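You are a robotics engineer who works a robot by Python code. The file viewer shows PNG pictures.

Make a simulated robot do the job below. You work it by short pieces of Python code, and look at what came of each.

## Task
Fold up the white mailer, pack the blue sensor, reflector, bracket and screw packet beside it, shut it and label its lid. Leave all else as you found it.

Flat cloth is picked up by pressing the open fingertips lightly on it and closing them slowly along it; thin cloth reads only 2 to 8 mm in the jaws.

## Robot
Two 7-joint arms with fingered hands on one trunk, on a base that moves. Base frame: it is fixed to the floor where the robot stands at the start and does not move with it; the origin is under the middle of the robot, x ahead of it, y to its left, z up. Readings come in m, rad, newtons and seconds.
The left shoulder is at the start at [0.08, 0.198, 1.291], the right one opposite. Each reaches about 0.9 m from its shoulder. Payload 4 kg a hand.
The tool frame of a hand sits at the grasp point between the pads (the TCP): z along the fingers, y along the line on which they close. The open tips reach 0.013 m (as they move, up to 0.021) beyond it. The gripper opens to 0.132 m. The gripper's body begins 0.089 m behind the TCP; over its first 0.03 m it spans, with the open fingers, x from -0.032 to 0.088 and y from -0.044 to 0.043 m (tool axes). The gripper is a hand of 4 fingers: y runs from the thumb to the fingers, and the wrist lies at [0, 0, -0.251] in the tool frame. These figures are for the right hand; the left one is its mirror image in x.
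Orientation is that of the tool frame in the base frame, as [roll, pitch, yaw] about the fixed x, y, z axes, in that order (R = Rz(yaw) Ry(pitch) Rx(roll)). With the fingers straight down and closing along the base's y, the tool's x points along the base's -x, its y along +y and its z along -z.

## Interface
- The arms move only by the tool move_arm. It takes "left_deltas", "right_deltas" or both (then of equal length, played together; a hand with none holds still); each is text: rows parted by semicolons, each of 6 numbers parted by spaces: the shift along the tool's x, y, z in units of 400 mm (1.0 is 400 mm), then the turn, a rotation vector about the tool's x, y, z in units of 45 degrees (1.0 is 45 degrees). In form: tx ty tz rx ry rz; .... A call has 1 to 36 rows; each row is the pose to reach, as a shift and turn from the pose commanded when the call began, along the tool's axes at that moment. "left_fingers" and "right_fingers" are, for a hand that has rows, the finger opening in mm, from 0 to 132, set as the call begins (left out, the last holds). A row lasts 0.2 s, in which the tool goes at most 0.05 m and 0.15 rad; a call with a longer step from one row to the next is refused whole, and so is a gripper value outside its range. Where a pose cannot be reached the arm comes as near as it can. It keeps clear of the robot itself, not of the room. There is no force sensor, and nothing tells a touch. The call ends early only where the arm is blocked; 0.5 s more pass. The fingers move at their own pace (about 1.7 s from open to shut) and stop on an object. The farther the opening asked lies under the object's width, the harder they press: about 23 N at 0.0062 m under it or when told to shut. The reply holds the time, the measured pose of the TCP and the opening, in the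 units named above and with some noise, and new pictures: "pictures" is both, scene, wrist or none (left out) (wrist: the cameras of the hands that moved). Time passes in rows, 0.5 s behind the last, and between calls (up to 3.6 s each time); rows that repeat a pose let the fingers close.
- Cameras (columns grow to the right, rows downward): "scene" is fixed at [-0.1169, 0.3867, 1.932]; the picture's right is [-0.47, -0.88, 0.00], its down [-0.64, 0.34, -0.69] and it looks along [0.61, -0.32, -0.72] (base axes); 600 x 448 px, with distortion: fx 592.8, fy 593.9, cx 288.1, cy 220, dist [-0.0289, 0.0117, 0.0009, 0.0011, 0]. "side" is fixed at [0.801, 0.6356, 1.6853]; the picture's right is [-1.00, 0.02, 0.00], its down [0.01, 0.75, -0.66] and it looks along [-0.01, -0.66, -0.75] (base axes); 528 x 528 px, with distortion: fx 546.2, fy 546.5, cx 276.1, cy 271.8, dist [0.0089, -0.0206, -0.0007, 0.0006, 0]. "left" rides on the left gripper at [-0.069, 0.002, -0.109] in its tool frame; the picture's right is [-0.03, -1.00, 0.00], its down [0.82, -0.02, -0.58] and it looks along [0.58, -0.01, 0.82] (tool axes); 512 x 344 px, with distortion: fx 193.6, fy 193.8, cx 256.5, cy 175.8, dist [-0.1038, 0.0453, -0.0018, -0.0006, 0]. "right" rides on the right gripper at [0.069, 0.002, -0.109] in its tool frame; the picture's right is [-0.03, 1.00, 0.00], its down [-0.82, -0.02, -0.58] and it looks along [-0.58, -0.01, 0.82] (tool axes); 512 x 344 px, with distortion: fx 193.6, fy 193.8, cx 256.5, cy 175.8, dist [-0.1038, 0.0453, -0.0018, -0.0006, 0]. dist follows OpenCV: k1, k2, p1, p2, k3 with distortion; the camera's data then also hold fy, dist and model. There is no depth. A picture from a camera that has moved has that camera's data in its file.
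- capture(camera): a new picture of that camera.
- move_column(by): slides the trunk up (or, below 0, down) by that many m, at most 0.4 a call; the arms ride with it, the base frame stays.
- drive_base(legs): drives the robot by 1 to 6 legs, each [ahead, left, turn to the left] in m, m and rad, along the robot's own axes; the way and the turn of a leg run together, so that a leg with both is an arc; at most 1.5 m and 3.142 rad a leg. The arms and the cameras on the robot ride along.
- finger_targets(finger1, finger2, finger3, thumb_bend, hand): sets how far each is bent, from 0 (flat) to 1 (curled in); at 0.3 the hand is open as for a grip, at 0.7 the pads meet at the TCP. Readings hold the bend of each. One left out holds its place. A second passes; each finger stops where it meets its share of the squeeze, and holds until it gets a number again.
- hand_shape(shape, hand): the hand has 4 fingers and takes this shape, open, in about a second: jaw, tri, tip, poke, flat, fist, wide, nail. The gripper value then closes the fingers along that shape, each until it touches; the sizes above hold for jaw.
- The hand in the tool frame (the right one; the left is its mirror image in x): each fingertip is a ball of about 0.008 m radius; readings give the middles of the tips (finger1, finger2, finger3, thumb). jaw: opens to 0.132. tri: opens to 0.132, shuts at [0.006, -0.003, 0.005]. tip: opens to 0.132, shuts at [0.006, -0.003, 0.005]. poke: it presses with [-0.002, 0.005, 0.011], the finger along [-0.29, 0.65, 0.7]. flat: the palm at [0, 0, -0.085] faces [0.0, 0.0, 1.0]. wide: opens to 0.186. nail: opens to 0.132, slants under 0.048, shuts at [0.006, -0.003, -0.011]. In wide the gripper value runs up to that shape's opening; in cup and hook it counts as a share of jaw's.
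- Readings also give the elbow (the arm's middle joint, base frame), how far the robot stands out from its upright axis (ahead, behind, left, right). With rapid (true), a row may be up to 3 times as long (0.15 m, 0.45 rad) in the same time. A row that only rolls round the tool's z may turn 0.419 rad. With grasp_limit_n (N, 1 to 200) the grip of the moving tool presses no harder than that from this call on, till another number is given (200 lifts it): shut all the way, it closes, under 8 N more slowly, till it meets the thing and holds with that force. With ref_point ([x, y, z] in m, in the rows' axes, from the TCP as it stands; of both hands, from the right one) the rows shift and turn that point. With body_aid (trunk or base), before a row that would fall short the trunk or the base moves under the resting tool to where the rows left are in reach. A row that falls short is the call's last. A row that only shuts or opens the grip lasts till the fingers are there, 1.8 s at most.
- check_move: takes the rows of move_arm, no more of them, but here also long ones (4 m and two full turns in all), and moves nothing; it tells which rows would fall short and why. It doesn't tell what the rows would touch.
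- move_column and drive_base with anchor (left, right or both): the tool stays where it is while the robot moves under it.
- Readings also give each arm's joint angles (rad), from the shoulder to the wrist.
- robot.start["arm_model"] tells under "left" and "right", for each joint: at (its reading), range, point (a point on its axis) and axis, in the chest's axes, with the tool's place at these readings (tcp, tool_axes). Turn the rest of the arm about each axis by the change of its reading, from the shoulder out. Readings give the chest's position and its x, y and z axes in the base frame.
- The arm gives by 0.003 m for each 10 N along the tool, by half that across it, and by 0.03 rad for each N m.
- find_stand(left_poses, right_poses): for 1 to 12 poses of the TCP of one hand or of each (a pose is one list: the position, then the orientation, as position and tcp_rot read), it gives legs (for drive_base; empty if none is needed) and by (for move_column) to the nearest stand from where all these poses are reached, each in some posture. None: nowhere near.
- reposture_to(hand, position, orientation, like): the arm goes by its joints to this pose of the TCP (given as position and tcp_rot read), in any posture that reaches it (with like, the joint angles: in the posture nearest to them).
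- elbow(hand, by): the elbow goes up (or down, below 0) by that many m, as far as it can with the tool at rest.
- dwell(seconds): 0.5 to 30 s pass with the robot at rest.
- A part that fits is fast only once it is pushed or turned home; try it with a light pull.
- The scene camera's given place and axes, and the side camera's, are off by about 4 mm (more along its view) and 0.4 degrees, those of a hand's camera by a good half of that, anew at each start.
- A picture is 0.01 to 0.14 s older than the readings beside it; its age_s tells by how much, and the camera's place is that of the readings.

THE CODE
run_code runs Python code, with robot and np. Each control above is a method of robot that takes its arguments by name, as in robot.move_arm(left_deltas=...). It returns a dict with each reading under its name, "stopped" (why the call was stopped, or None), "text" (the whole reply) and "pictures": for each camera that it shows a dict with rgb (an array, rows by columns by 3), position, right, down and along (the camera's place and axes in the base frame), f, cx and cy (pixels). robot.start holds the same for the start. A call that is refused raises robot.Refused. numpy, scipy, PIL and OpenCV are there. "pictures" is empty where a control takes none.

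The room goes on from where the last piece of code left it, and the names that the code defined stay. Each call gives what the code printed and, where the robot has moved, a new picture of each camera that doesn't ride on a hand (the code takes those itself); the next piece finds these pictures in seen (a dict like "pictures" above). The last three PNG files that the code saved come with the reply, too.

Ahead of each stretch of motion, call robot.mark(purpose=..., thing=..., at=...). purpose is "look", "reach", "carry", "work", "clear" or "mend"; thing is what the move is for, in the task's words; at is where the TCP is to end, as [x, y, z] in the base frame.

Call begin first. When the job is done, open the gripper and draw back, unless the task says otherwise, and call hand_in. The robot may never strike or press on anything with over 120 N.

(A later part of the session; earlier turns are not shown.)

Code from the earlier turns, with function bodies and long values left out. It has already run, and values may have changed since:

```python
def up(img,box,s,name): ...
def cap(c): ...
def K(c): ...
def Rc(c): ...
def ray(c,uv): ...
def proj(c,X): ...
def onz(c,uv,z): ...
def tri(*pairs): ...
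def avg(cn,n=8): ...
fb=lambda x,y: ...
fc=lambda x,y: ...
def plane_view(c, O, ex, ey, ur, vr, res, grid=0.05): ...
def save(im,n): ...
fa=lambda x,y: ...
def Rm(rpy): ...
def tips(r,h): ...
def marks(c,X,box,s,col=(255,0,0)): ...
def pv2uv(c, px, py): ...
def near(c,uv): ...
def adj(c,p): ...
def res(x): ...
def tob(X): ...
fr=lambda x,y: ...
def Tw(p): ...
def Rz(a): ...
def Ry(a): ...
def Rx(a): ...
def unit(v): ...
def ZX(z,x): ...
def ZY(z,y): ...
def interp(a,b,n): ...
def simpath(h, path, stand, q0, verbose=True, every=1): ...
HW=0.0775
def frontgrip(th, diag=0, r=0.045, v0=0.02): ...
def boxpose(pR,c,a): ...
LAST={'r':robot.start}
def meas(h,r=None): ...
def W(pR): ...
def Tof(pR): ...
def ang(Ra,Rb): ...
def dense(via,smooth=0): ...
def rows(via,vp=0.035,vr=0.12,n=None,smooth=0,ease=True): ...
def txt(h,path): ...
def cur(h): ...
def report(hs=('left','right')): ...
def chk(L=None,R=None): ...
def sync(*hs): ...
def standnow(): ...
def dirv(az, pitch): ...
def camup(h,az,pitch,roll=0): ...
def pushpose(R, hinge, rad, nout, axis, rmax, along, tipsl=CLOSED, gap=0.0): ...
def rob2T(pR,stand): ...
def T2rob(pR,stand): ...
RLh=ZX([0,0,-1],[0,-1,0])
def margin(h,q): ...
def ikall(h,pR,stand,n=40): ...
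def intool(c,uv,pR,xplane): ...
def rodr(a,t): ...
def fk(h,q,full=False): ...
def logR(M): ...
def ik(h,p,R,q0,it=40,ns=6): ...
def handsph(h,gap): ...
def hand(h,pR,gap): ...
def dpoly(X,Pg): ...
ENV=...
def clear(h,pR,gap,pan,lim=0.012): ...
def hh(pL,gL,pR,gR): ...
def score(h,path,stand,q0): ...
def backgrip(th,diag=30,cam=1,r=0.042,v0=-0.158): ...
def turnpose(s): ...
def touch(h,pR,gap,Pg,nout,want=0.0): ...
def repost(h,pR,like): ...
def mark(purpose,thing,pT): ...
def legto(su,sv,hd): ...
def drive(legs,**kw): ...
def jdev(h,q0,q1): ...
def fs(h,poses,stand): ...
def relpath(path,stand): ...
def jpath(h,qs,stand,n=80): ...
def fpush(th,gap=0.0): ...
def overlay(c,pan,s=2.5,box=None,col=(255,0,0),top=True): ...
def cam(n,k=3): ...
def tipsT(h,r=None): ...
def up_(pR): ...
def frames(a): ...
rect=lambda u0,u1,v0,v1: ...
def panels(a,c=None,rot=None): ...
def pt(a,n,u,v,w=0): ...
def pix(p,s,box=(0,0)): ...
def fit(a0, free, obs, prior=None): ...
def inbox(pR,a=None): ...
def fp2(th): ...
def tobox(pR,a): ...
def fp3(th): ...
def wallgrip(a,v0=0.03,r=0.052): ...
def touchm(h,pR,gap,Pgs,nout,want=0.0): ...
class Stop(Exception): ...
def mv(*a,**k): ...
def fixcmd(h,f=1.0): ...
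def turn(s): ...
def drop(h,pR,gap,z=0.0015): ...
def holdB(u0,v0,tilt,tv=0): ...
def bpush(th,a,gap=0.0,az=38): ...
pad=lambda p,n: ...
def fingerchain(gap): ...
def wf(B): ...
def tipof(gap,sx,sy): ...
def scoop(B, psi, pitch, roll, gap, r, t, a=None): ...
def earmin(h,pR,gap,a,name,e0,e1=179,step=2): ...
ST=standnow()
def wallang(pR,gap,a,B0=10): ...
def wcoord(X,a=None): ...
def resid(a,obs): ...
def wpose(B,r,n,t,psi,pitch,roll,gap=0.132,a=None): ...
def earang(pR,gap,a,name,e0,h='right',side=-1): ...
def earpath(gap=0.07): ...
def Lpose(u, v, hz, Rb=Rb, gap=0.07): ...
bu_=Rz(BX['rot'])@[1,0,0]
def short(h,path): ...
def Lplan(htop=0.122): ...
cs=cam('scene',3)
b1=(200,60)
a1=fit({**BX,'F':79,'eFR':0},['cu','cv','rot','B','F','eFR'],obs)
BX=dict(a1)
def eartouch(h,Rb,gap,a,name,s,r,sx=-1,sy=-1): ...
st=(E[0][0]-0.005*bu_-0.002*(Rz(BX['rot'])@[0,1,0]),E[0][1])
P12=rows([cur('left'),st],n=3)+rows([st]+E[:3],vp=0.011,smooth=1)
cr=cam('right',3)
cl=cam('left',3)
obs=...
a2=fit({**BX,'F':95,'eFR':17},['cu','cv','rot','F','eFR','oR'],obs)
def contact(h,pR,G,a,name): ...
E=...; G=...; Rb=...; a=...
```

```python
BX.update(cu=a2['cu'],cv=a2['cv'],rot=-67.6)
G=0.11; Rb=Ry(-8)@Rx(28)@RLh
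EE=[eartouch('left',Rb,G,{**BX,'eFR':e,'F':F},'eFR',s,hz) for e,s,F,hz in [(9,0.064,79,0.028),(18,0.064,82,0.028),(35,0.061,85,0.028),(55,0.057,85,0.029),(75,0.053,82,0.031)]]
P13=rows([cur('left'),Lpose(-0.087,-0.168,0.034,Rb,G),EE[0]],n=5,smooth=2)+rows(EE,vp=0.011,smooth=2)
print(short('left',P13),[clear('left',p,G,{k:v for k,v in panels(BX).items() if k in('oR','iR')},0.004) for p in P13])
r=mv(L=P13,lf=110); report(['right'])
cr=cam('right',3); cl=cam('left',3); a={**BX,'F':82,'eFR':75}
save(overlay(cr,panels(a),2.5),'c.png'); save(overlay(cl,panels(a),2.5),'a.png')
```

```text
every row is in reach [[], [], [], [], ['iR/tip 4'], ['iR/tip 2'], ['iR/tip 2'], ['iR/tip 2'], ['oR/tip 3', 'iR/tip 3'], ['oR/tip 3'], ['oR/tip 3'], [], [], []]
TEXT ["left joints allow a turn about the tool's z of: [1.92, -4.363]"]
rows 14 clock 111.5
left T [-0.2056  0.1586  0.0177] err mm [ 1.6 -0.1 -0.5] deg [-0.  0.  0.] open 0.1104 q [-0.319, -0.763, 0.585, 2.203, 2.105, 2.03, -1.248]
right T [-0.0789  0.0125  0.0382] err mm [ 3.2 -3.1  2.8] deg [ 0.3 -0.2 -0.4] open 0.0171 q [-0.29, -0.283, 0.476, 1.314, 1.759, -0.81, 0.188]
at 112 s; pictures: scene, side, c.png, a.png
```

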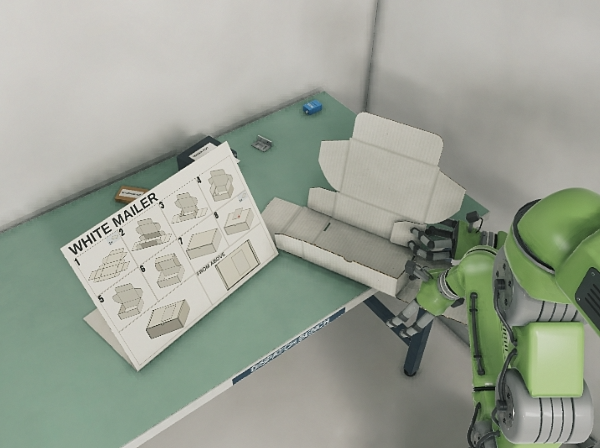

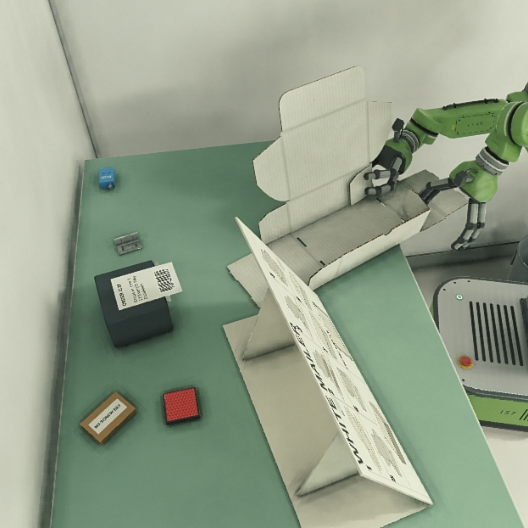

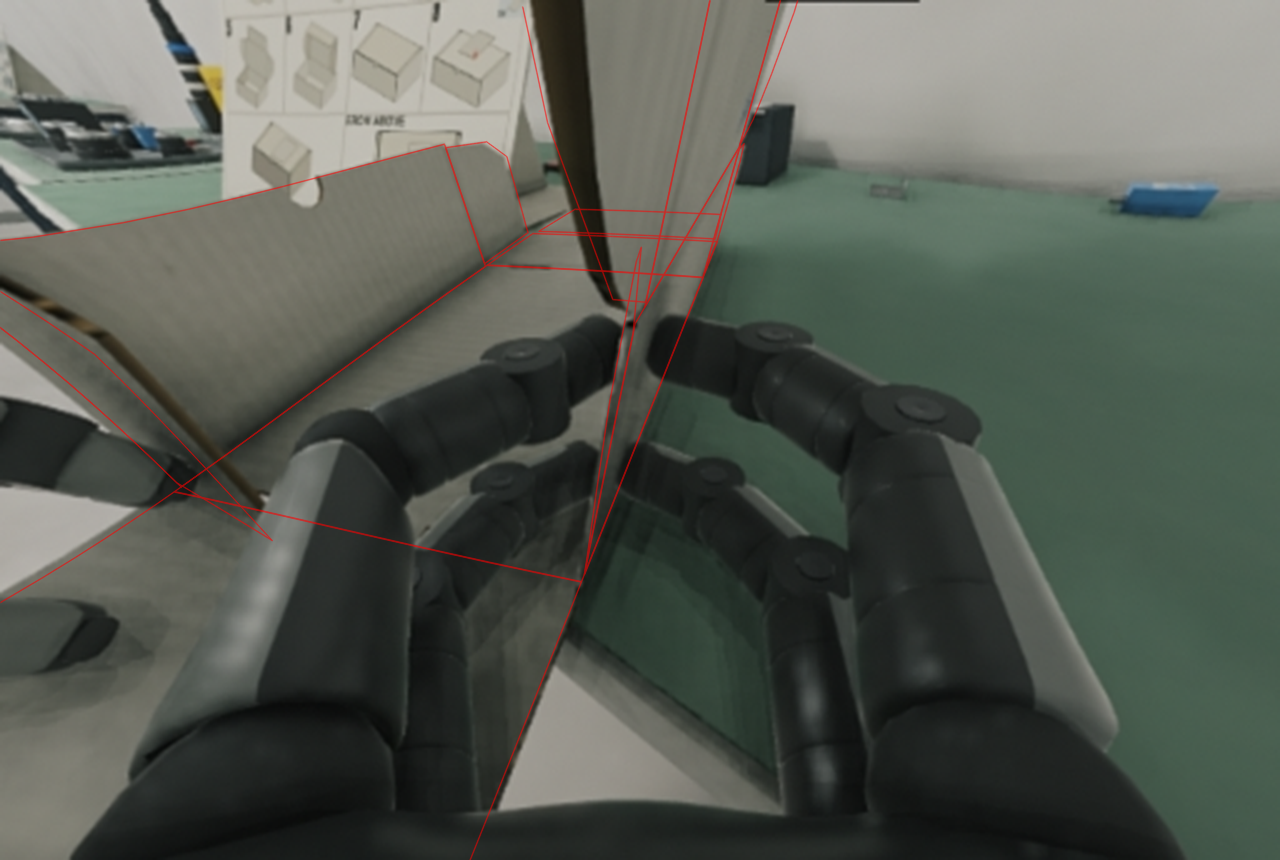

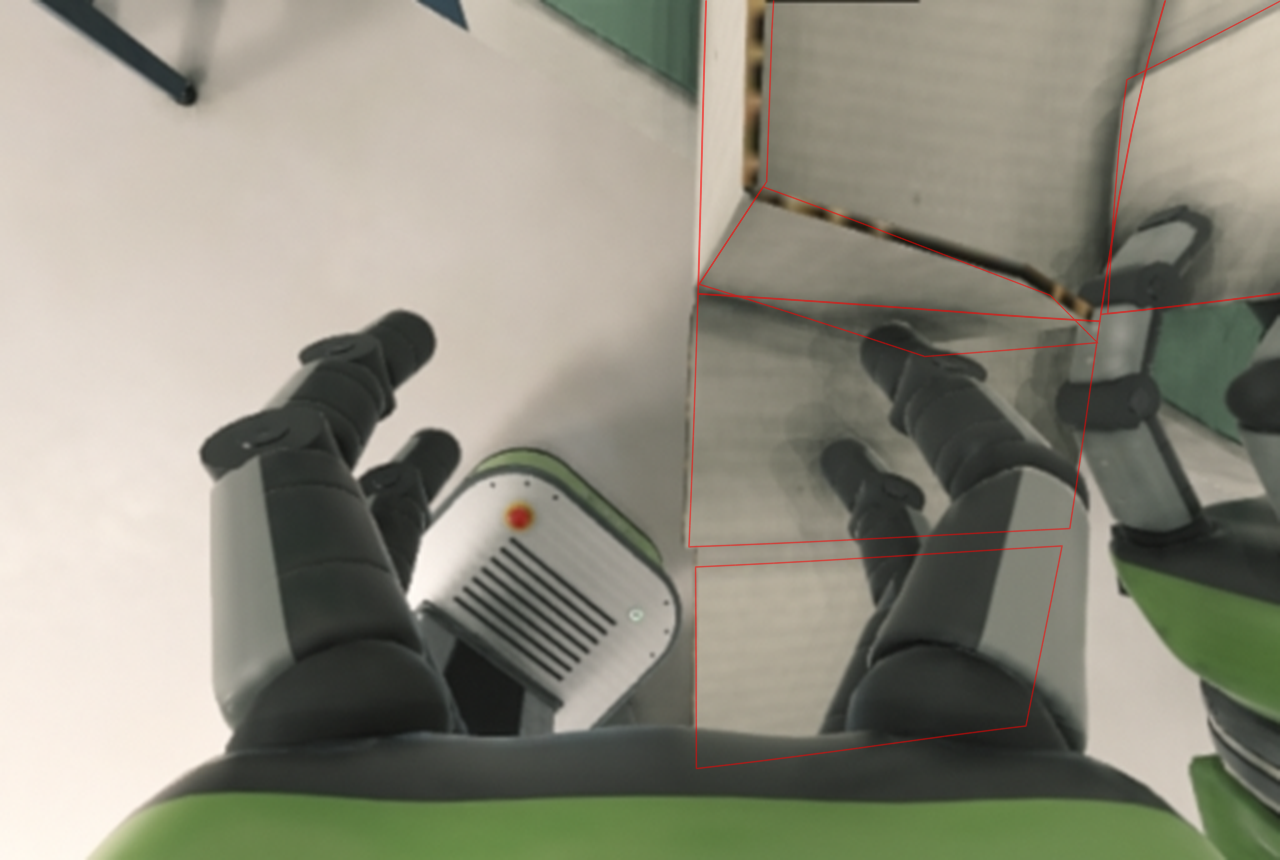

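```python
mark('work','right front ear of the white mailer',cur('left')[0])
r=robot.finger_targets(finger1=0.71,hand='left'); LAST['r']=r; print(r['left_fingertips'],r['left_bend'])
print(np.round([tobox((x,np.eye(3)),BX)[0] for x in tipsT('left')],3))
via=[cur('left'),Lpose(-0.034,-0.122,0.034,Ry(-5)@Rx(28)@RLh,G),Lpose(-0.035,-0.105,0.039,Ry(-2)@Rx(28)@RLh,G),Lpose(-0.036,-0.084,0.045,Rx(28)@RLh,G)]
P14=rows(via,vp=0.011,smooth=3); print(short('left',P14))
r=mv(L=P14); report(['right']); print(r['left_fingertips'])
print(np.round([tobox((x,np.eye(3)),BX)[0] for x in tipsT('left')],3))
cr=cam('right',3); cl=cam('left',3); a={**BX,'F':70,'eFR':130}
save(overlay(cr,panels(a),2.5),'c.png'); save(overlay(cl,panels(a),2.5),'a.png')
```

```text
[[-0.0177, 0.0189, 0.0057], [0.0179, 0.0621, 0.0058], [0.0183, -0.0614, 0.006], [-0.0188, -0.0633, 0.0054]] [0.63, 0.37, 0.37, 0.39]
[[-0.114 -0.136  0.018]
 [-0.154 -0.168 -0.004]
 [-0.032 -0.168  0.012]
 [-0.033 -0.135  0.03 ]]
every row is in reach
TEXT ["left joints allow a turn about the tool's z of: [1.571, -4.712]"]
rows 7 clock 114.7
left T [-0.1575  0.1834  0.0412] err mm [1.7 0.9 0.2] deg [-0.2  0.  -0.2] open 0.0556 q [-0.169, -0.668, 0.787, 1.998, 1.96, 2.232, -1.606]
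right T [-0.0788  0.0125  0.0382] err mm [ 3.3 -3.1  2.8] deg [ 0.4 -0.3 -0.6] open 0.0171 q [-0.29, -0.283, 0.476, 1.314, 1.759, -0.81, 0.188]
[[-0.0178, 0.0055, 0.0044], [0.0179, 0.0621, 0.0058], [0.0183, -0.0614, 0.006], [-0.0188, -0.0641, 0.0058]]
[[-0.105 -0.083  0.046]
 [-0.161 -0.113  0.028]
 [-0.038 -0.114  0.027]
 [-0.035 -0.081  0.045]]
at 115 s; pictures: scene, side, c.png, a.png
```

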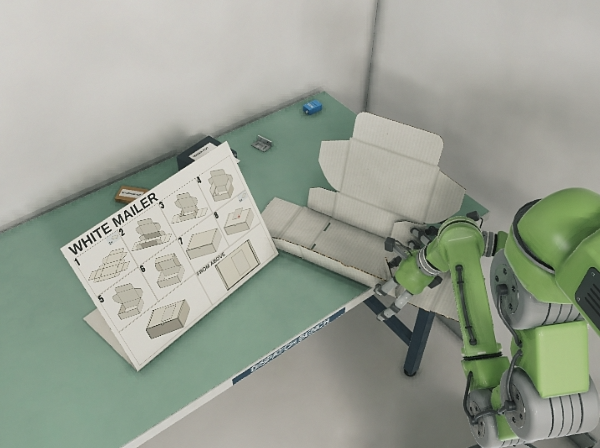

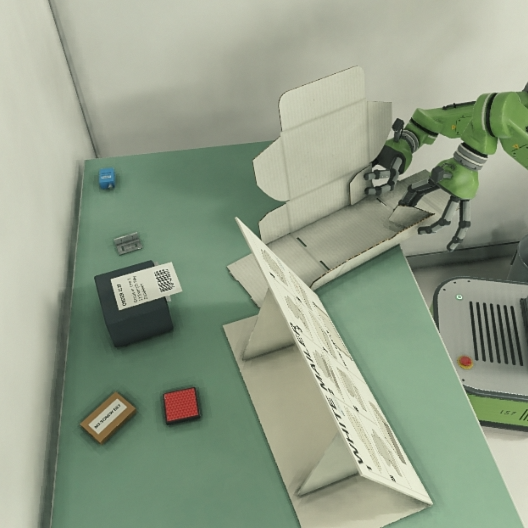

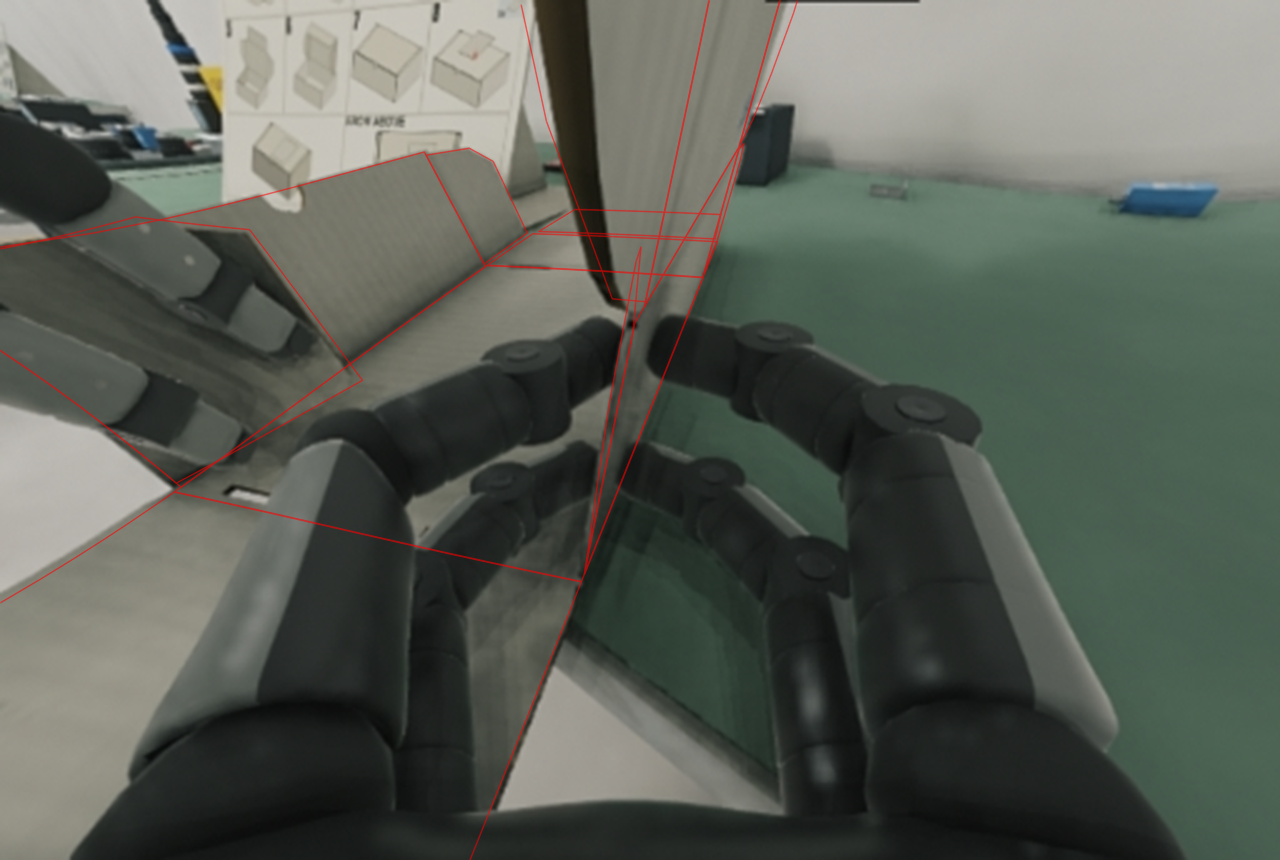

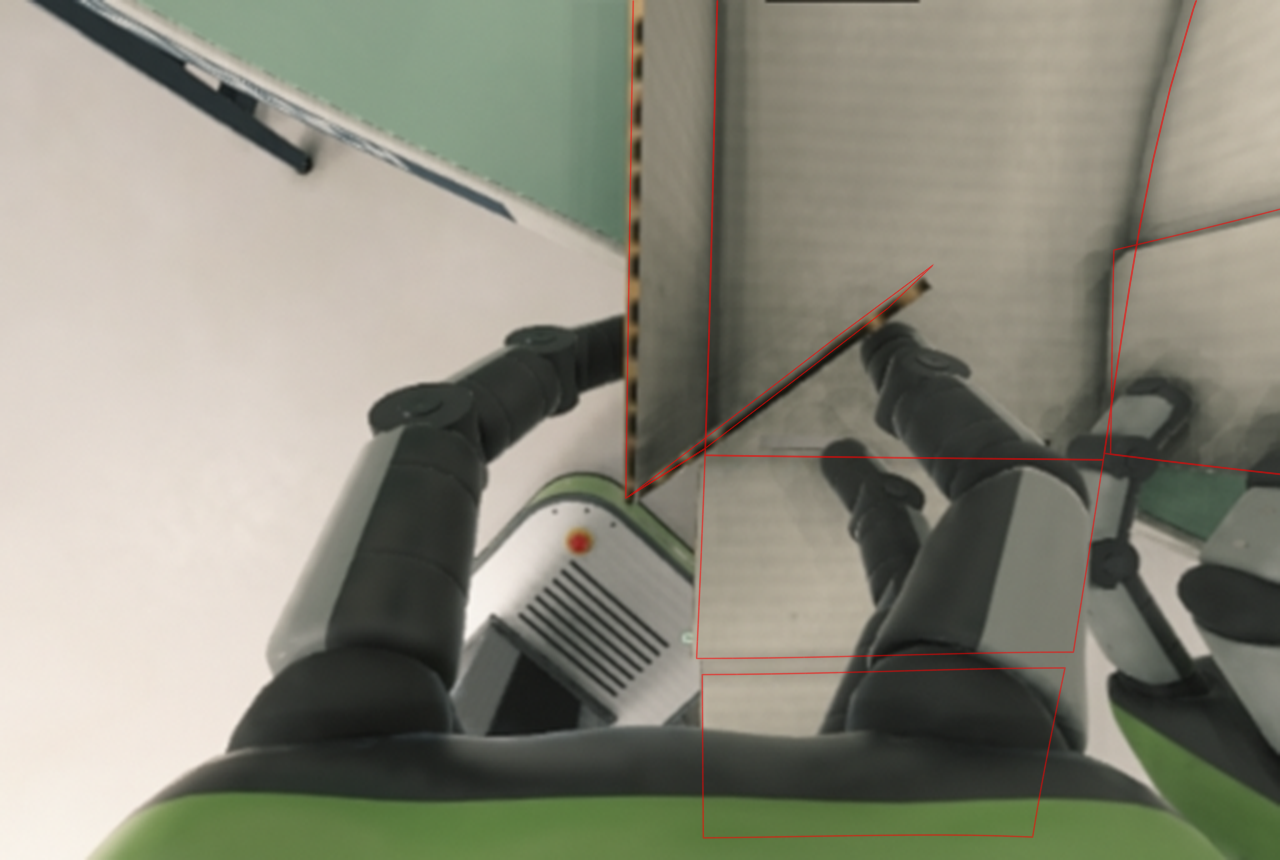

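```python
r=robot.finger_targets(thumb_bend=0.7,hand='left'); LAST['r']=r; print(r['left_fingertips'],r['left_bend'],r['clock'])
```

```text
[[-0.0177, 0.0053, 0.0046], [0.0179, 0.0621, 0.0058], [0.0183, -0.0614, 0.006], [-0.0177, -0.0423, 0.0073]] [0.71, 0.37, 0.37, 0.52] 116.0
at 116 s; pictures: scene, side
```

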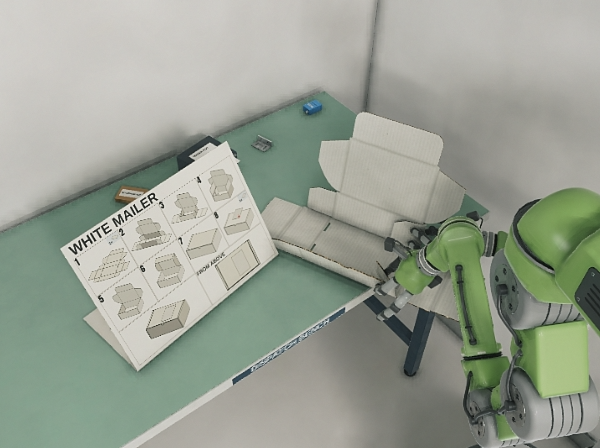

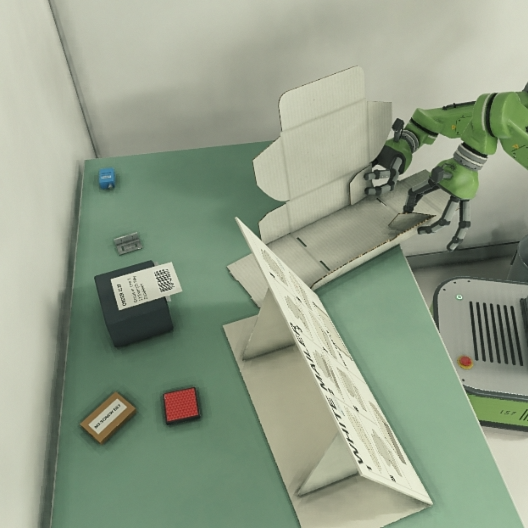

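```python
cr=cam('right',3); cl=cam('left',3); a={**BX,'F':70,'eFR':168}
save(overlay(cr,panels(a),2.5),'c.png'); save(overlay(cl,panels(a),2.5),'a.png')
```

```text
at 116 s; pictures: c.png, a.png
```

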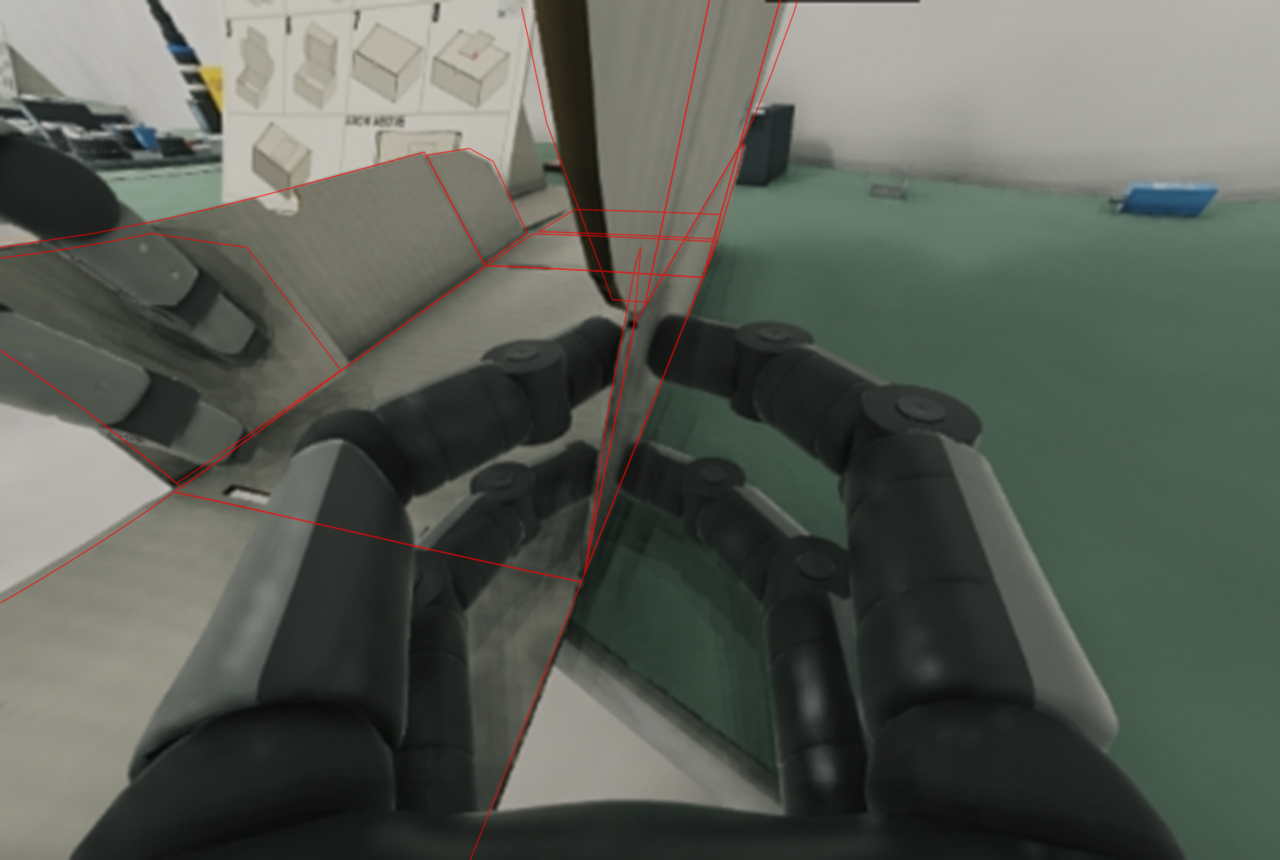

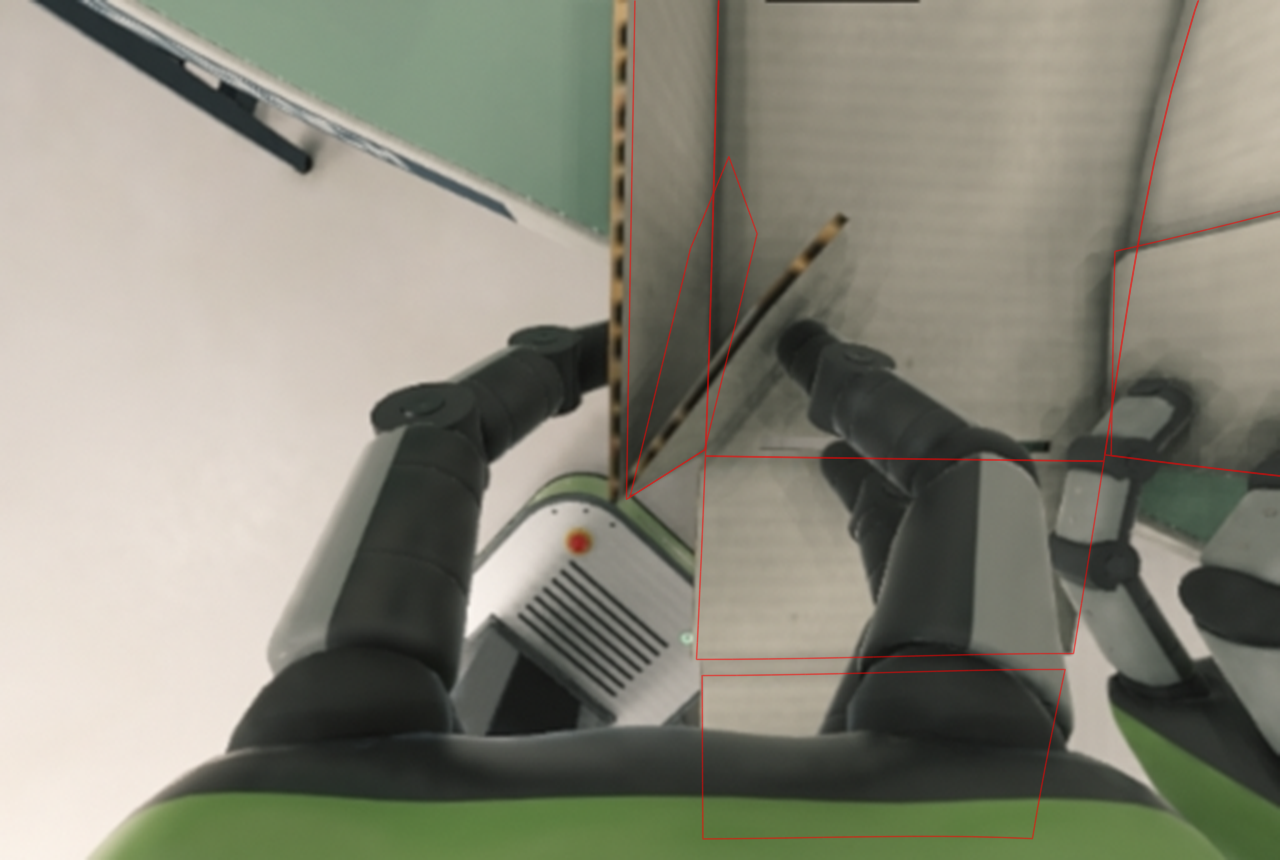

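```python
c0=cur('left'); bv_=Rz(BX['rot'])@[0,1,0]; bu_=Rz(BX['rot'])@[1,0,0]
P15=[(c0[0]+(0.006*bv_+0.005*bu_)*f,c0[1]) for f in (0.3,0.6,0.85,1,1,1,1)]
r=mv(L=P15,lf=0); print(r['left_fingertips'],r['left_bend']); report(['right'])
```

```text
TEXT ["left joints allow a turn about the tool's z of: [1.745, -4.712]"]
rows 7 clock 117.9
left T [-0.15    0.1807  0.0396] err mm [ 1.7  0.5 -1.4] deg [-0.3  0.1 -0.2] open 0.0559 q [-0.168, -0.642, 0.791, 1.97, 1.958, 2.234, -1.607]
[[-0.0172, 0.0103, 0.0057], [0.0181, 0.0385, 0.0043], [0.0176, -0.0382, 0.0046], [-0.018, -0.0426, 0.0056]] [0.69, 0.51, 0.52, 0.49]
right T [-0.0788  0.0125  0.0382] err mm [ 3.3 -3.1  2.8] deg [ 0.4 -0.3 -0.6] open 0.0171 q [-0.29, -0.283, 0.476, 1.314, 1.759, -0.81, 0.188]
at 118 s; pictures: scene, side
```

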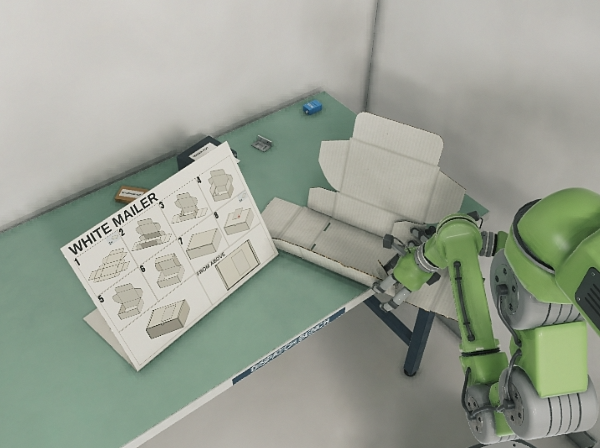

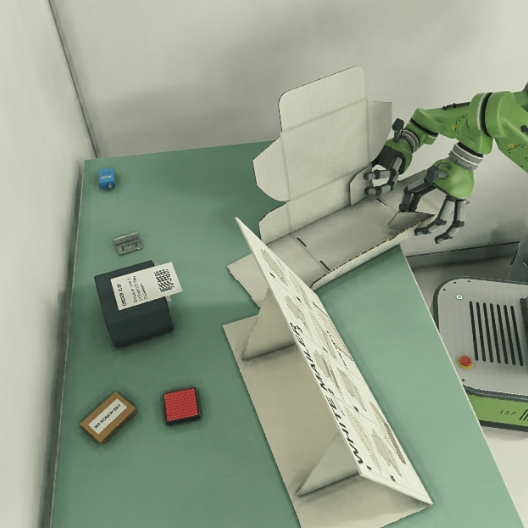

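```python
cr=cam('right',3); cl=cam('left',3); a={**BX,'F':72,'eFR':168}
save(overlay(cr,panels(a),2.5),'c.png'); save(overlay(cl,panels(a),2.5),'a.png')
```

```text
at 118 s; pictures: c.png, a.png
```

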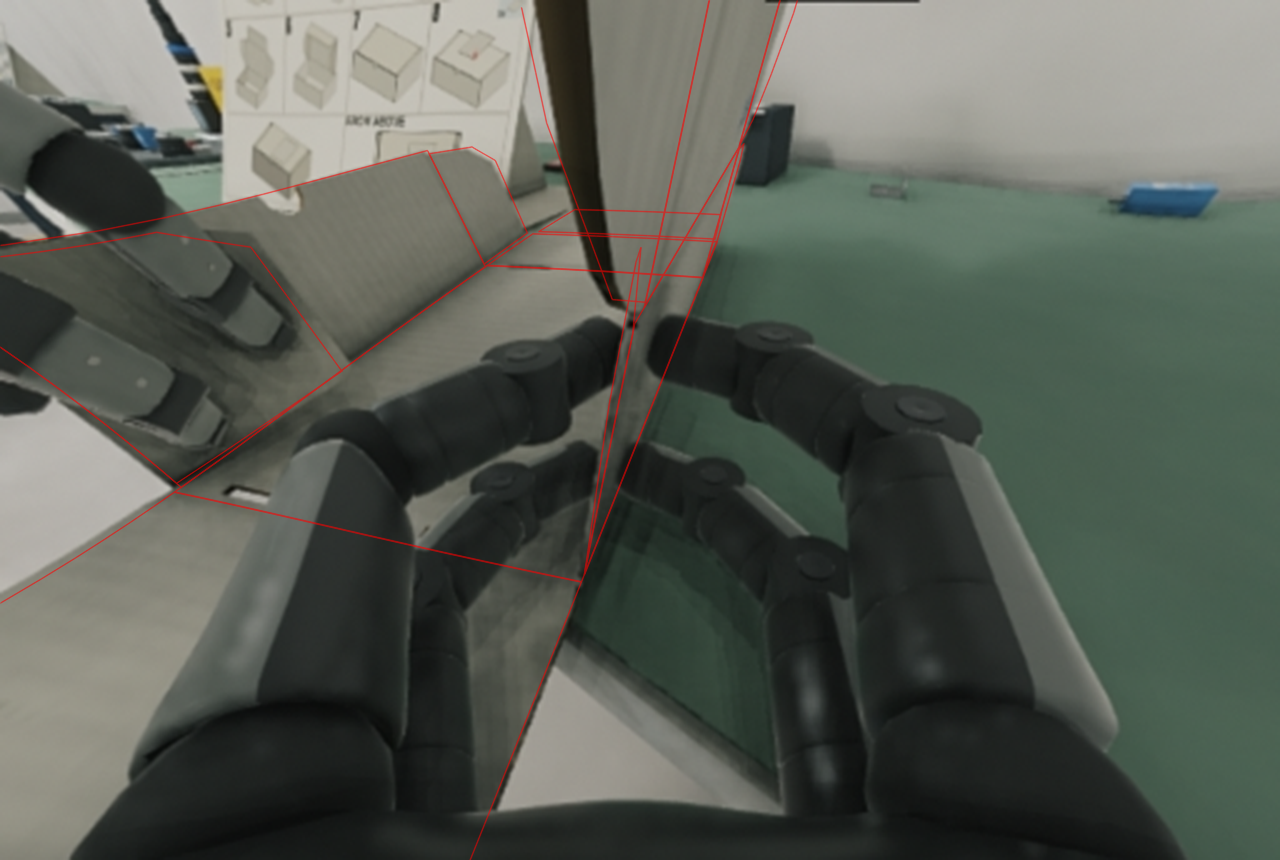

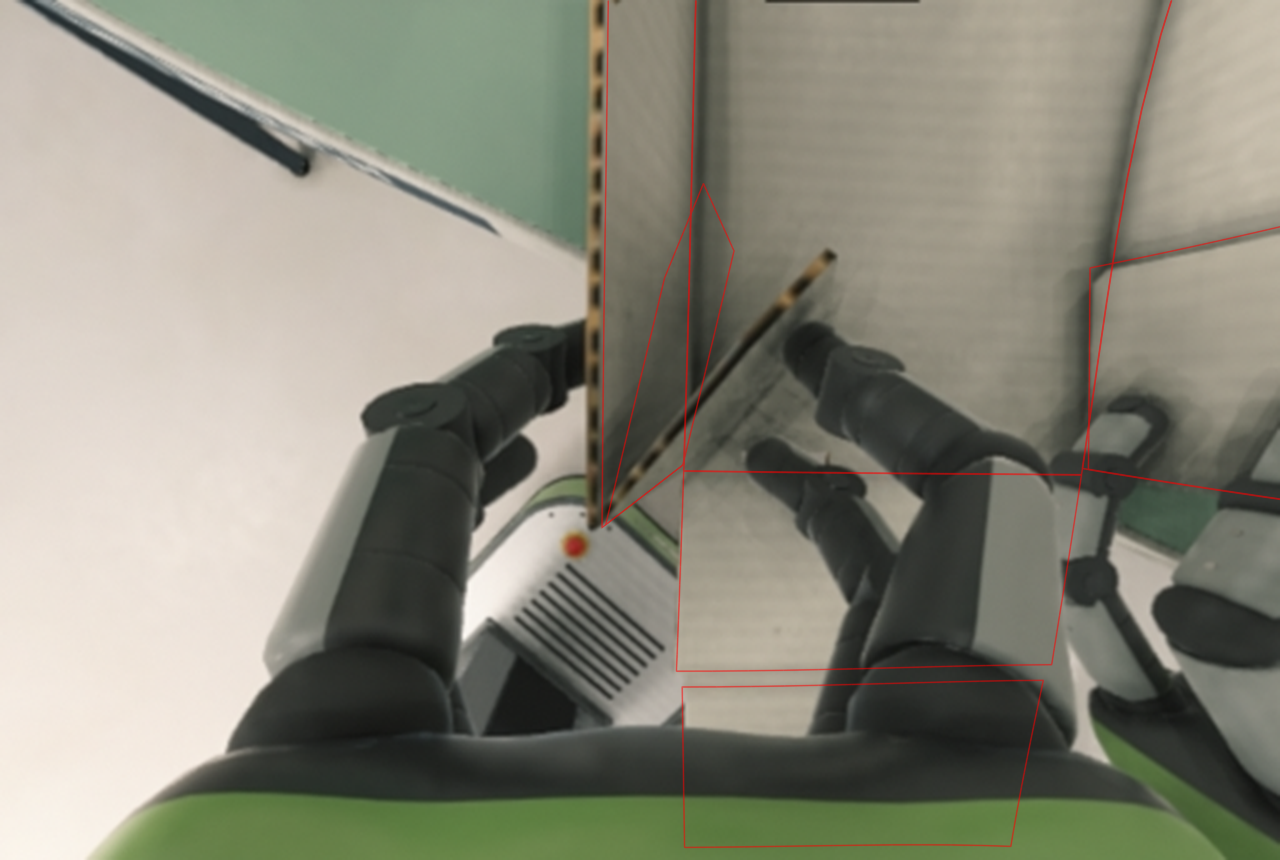

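```python
r=robot.dwell(seconds=2.0); LAST['r']=r; print(r['left_fingertips'],r['left_bend'],r['left_opening'],r['clock']); report()
cl=cam('left',2); save(overlay(cl,panels(a),2.5),'a.png')
```

```text
[[-0.0172, 0.0103, 0.0057], [0.0182, 0.0099, 0.0045], [0.0183, -0.0232, 0.0054], [-0.018, -0.0426, 0.0056]] [0.68, 0.69, 0.61, 0.49] 0.0406 119.9
left T [-0.1499  0.1806  0.0397] err mm [ 1.7  0.4 -1.3] deg [-0.4  0.  -0.2] open 0.0406 q [-0.166, -0.642, 0.791, 1.97, 1.958, 2.236, -1.607]
right T [-0.0788  0.0125  0.0382] err mm [ 3.3 -3.1  2.8] deg [ 0.4 -0.3 -0.6] open 0.0171 q [-0.29, -0.283, 0.476, 1.314, 1.759, -0.81, 0.188]
at 120 s; pictures: scene, side, a.png
```

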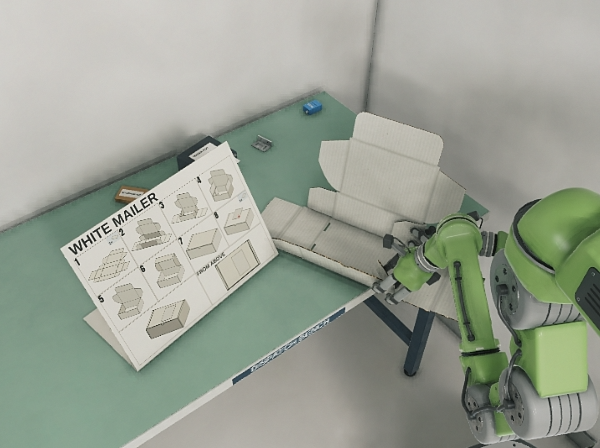

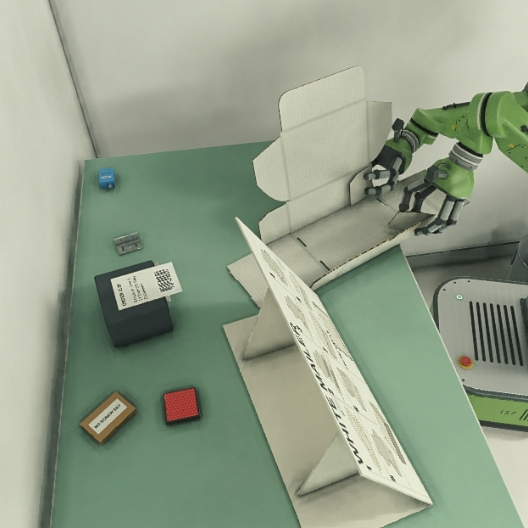

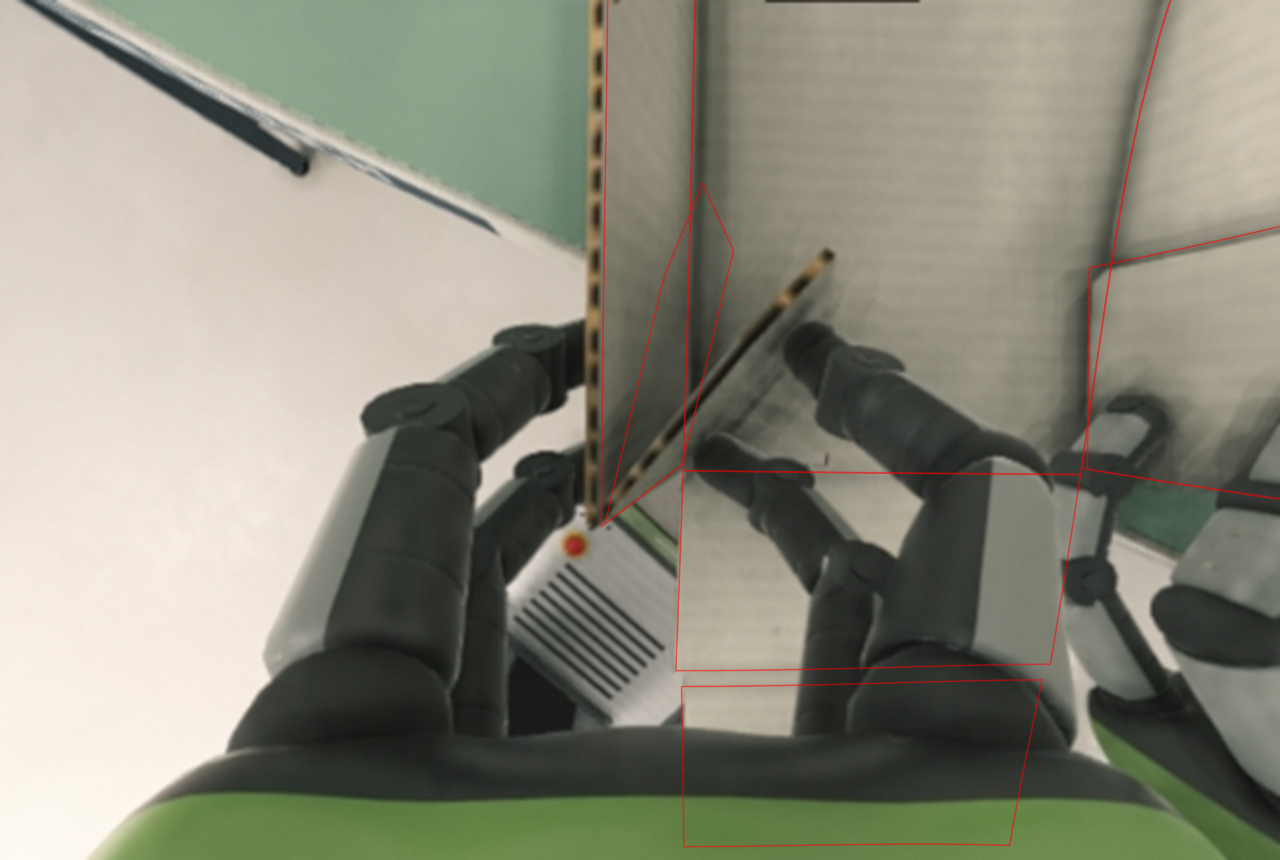

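```python
r=robot.dwell(seconds=1.5); LAST['r']=r; print(r['left_fingertips'],r['left_bend'],r['left_opening'],r['clock']); report()
cl=cam('left',2); save(overlay(cl,panels(a),2.5),'a.png')
```

```text
[[-0.0176, -0.0039, 0.0001], [0.0173, -0.0051, -0.0012], [0.0184, -0.0192, 0.0041], [-0.0178, -0.0225, 0.0023]] [0.76, 0.76, 0.64, 0.57] 0.0241 121.4
left T [-0.149   0.1795  0.0413] err mm [ 2.6 -0.7  0.3] deg [-0.3 -0.   0.5] open 0.0241 q [-0.169, -0.635, 0.794, 1.963, 1.951, 2.243, -1.602]
right T [-0.0801  0.0133  0.0379] err mm [ 1.9 -2.4  2.5] deg [ 0.5 -0.1 -0.5] open 0.0171 q [-0.291, -0.284, 0.476, 1.314, 1.763, -0.81, 0.188]
at 121 s; pictures: scene, side, a.png
```

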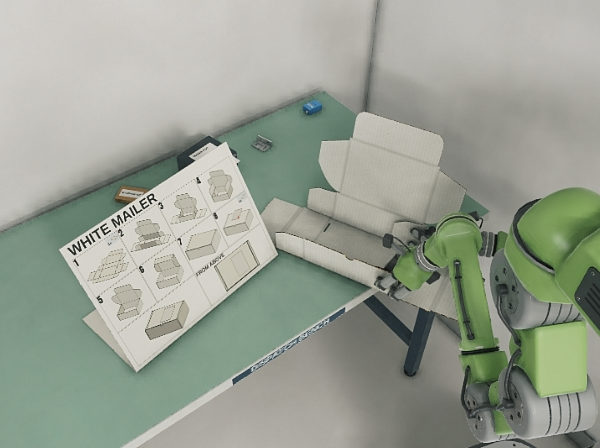

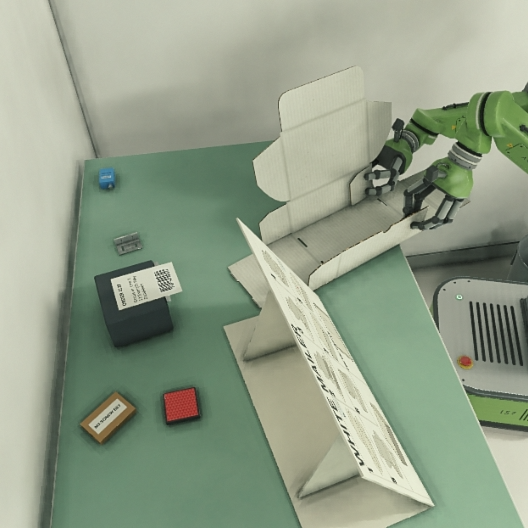

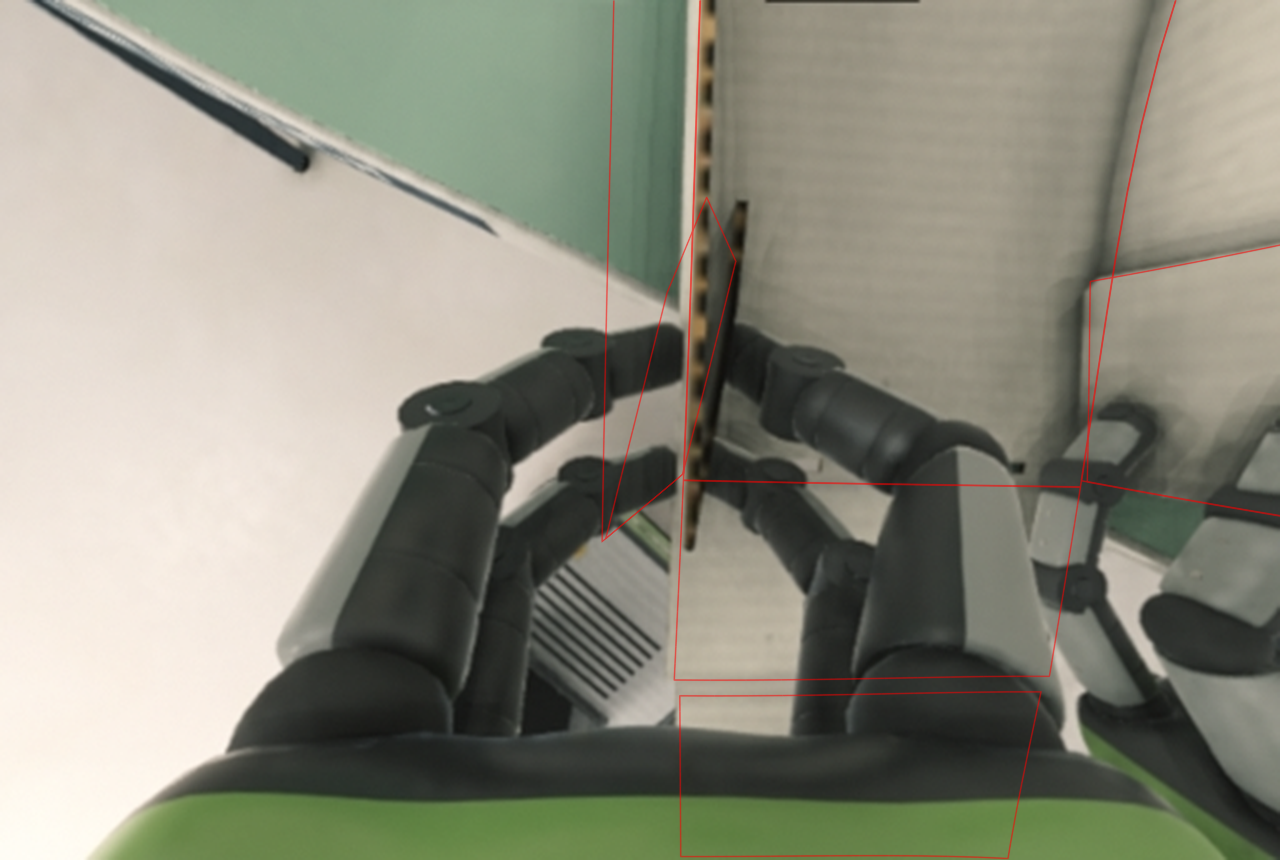

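```python
def Lside(p,pitch,delta=0,roll=-90):  # left hand pointing -v (box), y in vertical plane, camera toward robot
    return np.array(p,float),camup('left',-90+delta,pitch,roll)
for roll in (90,-90):
    R_=camup('left',-90,0,roll); print(roll,'camera dir',np.round(-R_[:,0],2),'y',np.round(R_[:,1],2))
KL={'saloon0':(np.array([0,0.17,0.04]),camup('left',-90,12)),'saloon1':(np.array([0,0.065,0.04]),camup('left',-90,12)),
'fork':Lside((-0.075,0.27,-0.05),5,20,90),'mid':Lside((0,0.13,0.085),20,0,90),'r50':Lside((0,0.11,0.06),50,0,90),'r85':Lside((0,0.112,0.035),85,0,90)}
KR={'span':(np.array([0,-0.095,0.038]),camup('right',90,15))}
def evalstand(stand,c,rot):
    print('stand',stand,'c',c,'rot',rot)
    for h,K in (('left',KL),('right',KR)):
        for k,pR in K.items():
            qs=ikall(h,boxpose(pR,c,rot),stand,n=24); print('  ',h,k,[np.round(q,2).tolist() for q in qs if abs(q[0])<1.6][:3])
evalstand(ST,(-0.08,0.09),0); evalstand((-0.56,0.16,0,1.286),(-0.08,0.12),0)
```

```text
90 camera dir [-1. -0.  0.] y [0. 0. 1.]
-90 camera dir [1. 0. 0.] y [ 0.  0. -1.]
stand (np.float64(-0.6116000400435292), np.float64(0.09658758442980285), np.float64(-20.32669554291906), np.float64(1.286)) c (-0.08, 0.09) rot 0
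   left saloon0 [[0.93, 0.1, 0.93, 0.26, 2.39, -2.78, 0.79]]
   left saloon1 [[0.71, -0.04, 0.59, 0.98, 2.29, -2.46, 0.84], [0.71, 0.0, 0.48, 1.07, -2.77, 2.48, 2.08]]
   left fork [[1.33, 0.21, 0.55, 0.21, 2.28, -2.73, -1.13]]
   left mid [[0.83, -0.17, 1.17, 0.57, 2.33, -2.71, -0.59]]
   left r50 [[0.62, -0.32, 1.22, 0.97, 1.79, -2.58, -0.53], [0.62, -0.17, 0.89, 1.26, 2.67, 2.81, 0.4]]
   left r85 [[0.27, -0.37, 1.28, 1.05, 1.12, -2.55, -0.43], [0.27, -0.49, 1.57, 0.76, 2.38, 2.32, 0.82]]
   right span [[-0.11, 0.71, 0.24, 0.28, 1.96, -2.11, 0.33], [-0.11, 0.78, -0.07, 0.62, -2.64, 2.16, 2.09]]
stand (-0.56, 0.16, 0, 1.286) c (-0.08, 0.12) rot 0
   left saloon0 [[0.42, 0.05, 0.59, 0.85, 2.34, -2.56, 0.86]]
   left saloon1 [[0.18, -0.05, 0.55, 1.04, 2.11, -2.16, 0.69], [0.18, -0.11, 0.7, 0.92, -2.54, 2.15, 2.3]]
   left fork [[0.84, -0.09, 0.66, 0.53, 2.28, -2.56, -1.1]]
   left mid [[0.31, 0.07, 0.37, 1.37, 2.29, -2.52, -0.42], [0.31, -0.23, 1.12, 0.73, -2.83, 2.4, 0.6]]
   left r50 [[0.08, -0.12, 0.78, 1.34, 1.78, -2.55, -0.32], [0.08, -0.03, 0.6, 1.48, 2.83, 2.62, 0.75]]
   left r85 [[-0.25, -0.13, 0.95, 1.21, 1.25, -2.71, -0.12], [-0.25, -0.14, 0.98, 1.19, 2.1, 2.69, 0.73]]
   right span [[0.42, -0.0, 0.74, 0.74, 2.27, -2.55, 0.81]]
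at 121 s; pictures: none, as the robot has not moved
```

```python
BX.update(F=88,eFR=170)
def rigid(pR,a0,a1,dz=0):
    p,R=tobox(pR,a0); p,R=inbox((p,R),a1); return p+[0,0,dz],R
BX.update(rot=-67.0,cu=-0.0282,cv=0.1305)
A1={**BX,'cu':0.005,'cv':0.07,'rot':-66}
fs_=[0.03,0.12,0.27,0.45,0.63,0.79,0.91,0.98,1]
As=[{**BX,**{k:BX[k]+(A1[k]-BX[k])*f for k in('cu','cv','rot')}} for f in fs_]
dz=[0.002,0.003,0.003,0.003,0.003,0.003,0.003,0.002,0]
PL=[rigid(cur('left'),BX,a,z) for a,z in zip(As,dz)]; PR=[rigid(cur('right'),BX,a,z*2) for a,z in zip(As,dz)]
print(robot.check_move(left_deltas=txt('left',[W(x) for x in PL]),right_deltas=txt('right',[W(x) for x in PR]))['text'][:100])
mark('carry','white mailer',PR[-1][0])
r=mv(L=PL,R=PR); BX=A1
cr=cam('right',3); cs=cam('scene',3); cl=cam('left',3)
save(overlay(cr,panels(BX),2.5),'c.png'); save(overlay(cs,{**panels(BX),'b':ENV['board']},4,(200,60,540,340)),'b.png'); save(overlay(cl,panels(BX),2.5),'a.png')
```

```text
every row is in reach
left fingertips at the last pose, as now bent (base frame): [[0.546, -0.221, 0
TEXT ["left joints allow a turn about the tool's z of: [1.745, -4.712]", "right joints allow a turn about the tool's z of: [2.967, -3.142]"]
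rows 9 clock 123.6
left T [-0.1183  0.1179  0.0405] err mm [ 1.1  0.4 -0.5] deg [-0.5 -0.  -0. ] open 0.0243 q [-0.297, -0.445, 0.82, 1.742, 1.857, 2.318, -1.539]
right T [-0.0462 -0.0457  0.0398] err mm [0.7 0.1 4.4] deg [ 0.5  0.  -0.4] open 0.0177 q [-0.122, -0.117, 0.44, 1.168, 1.833, -1.033, 0.23]
at 124 s; pictures: scene, side, c.png, b.png, a.png
```

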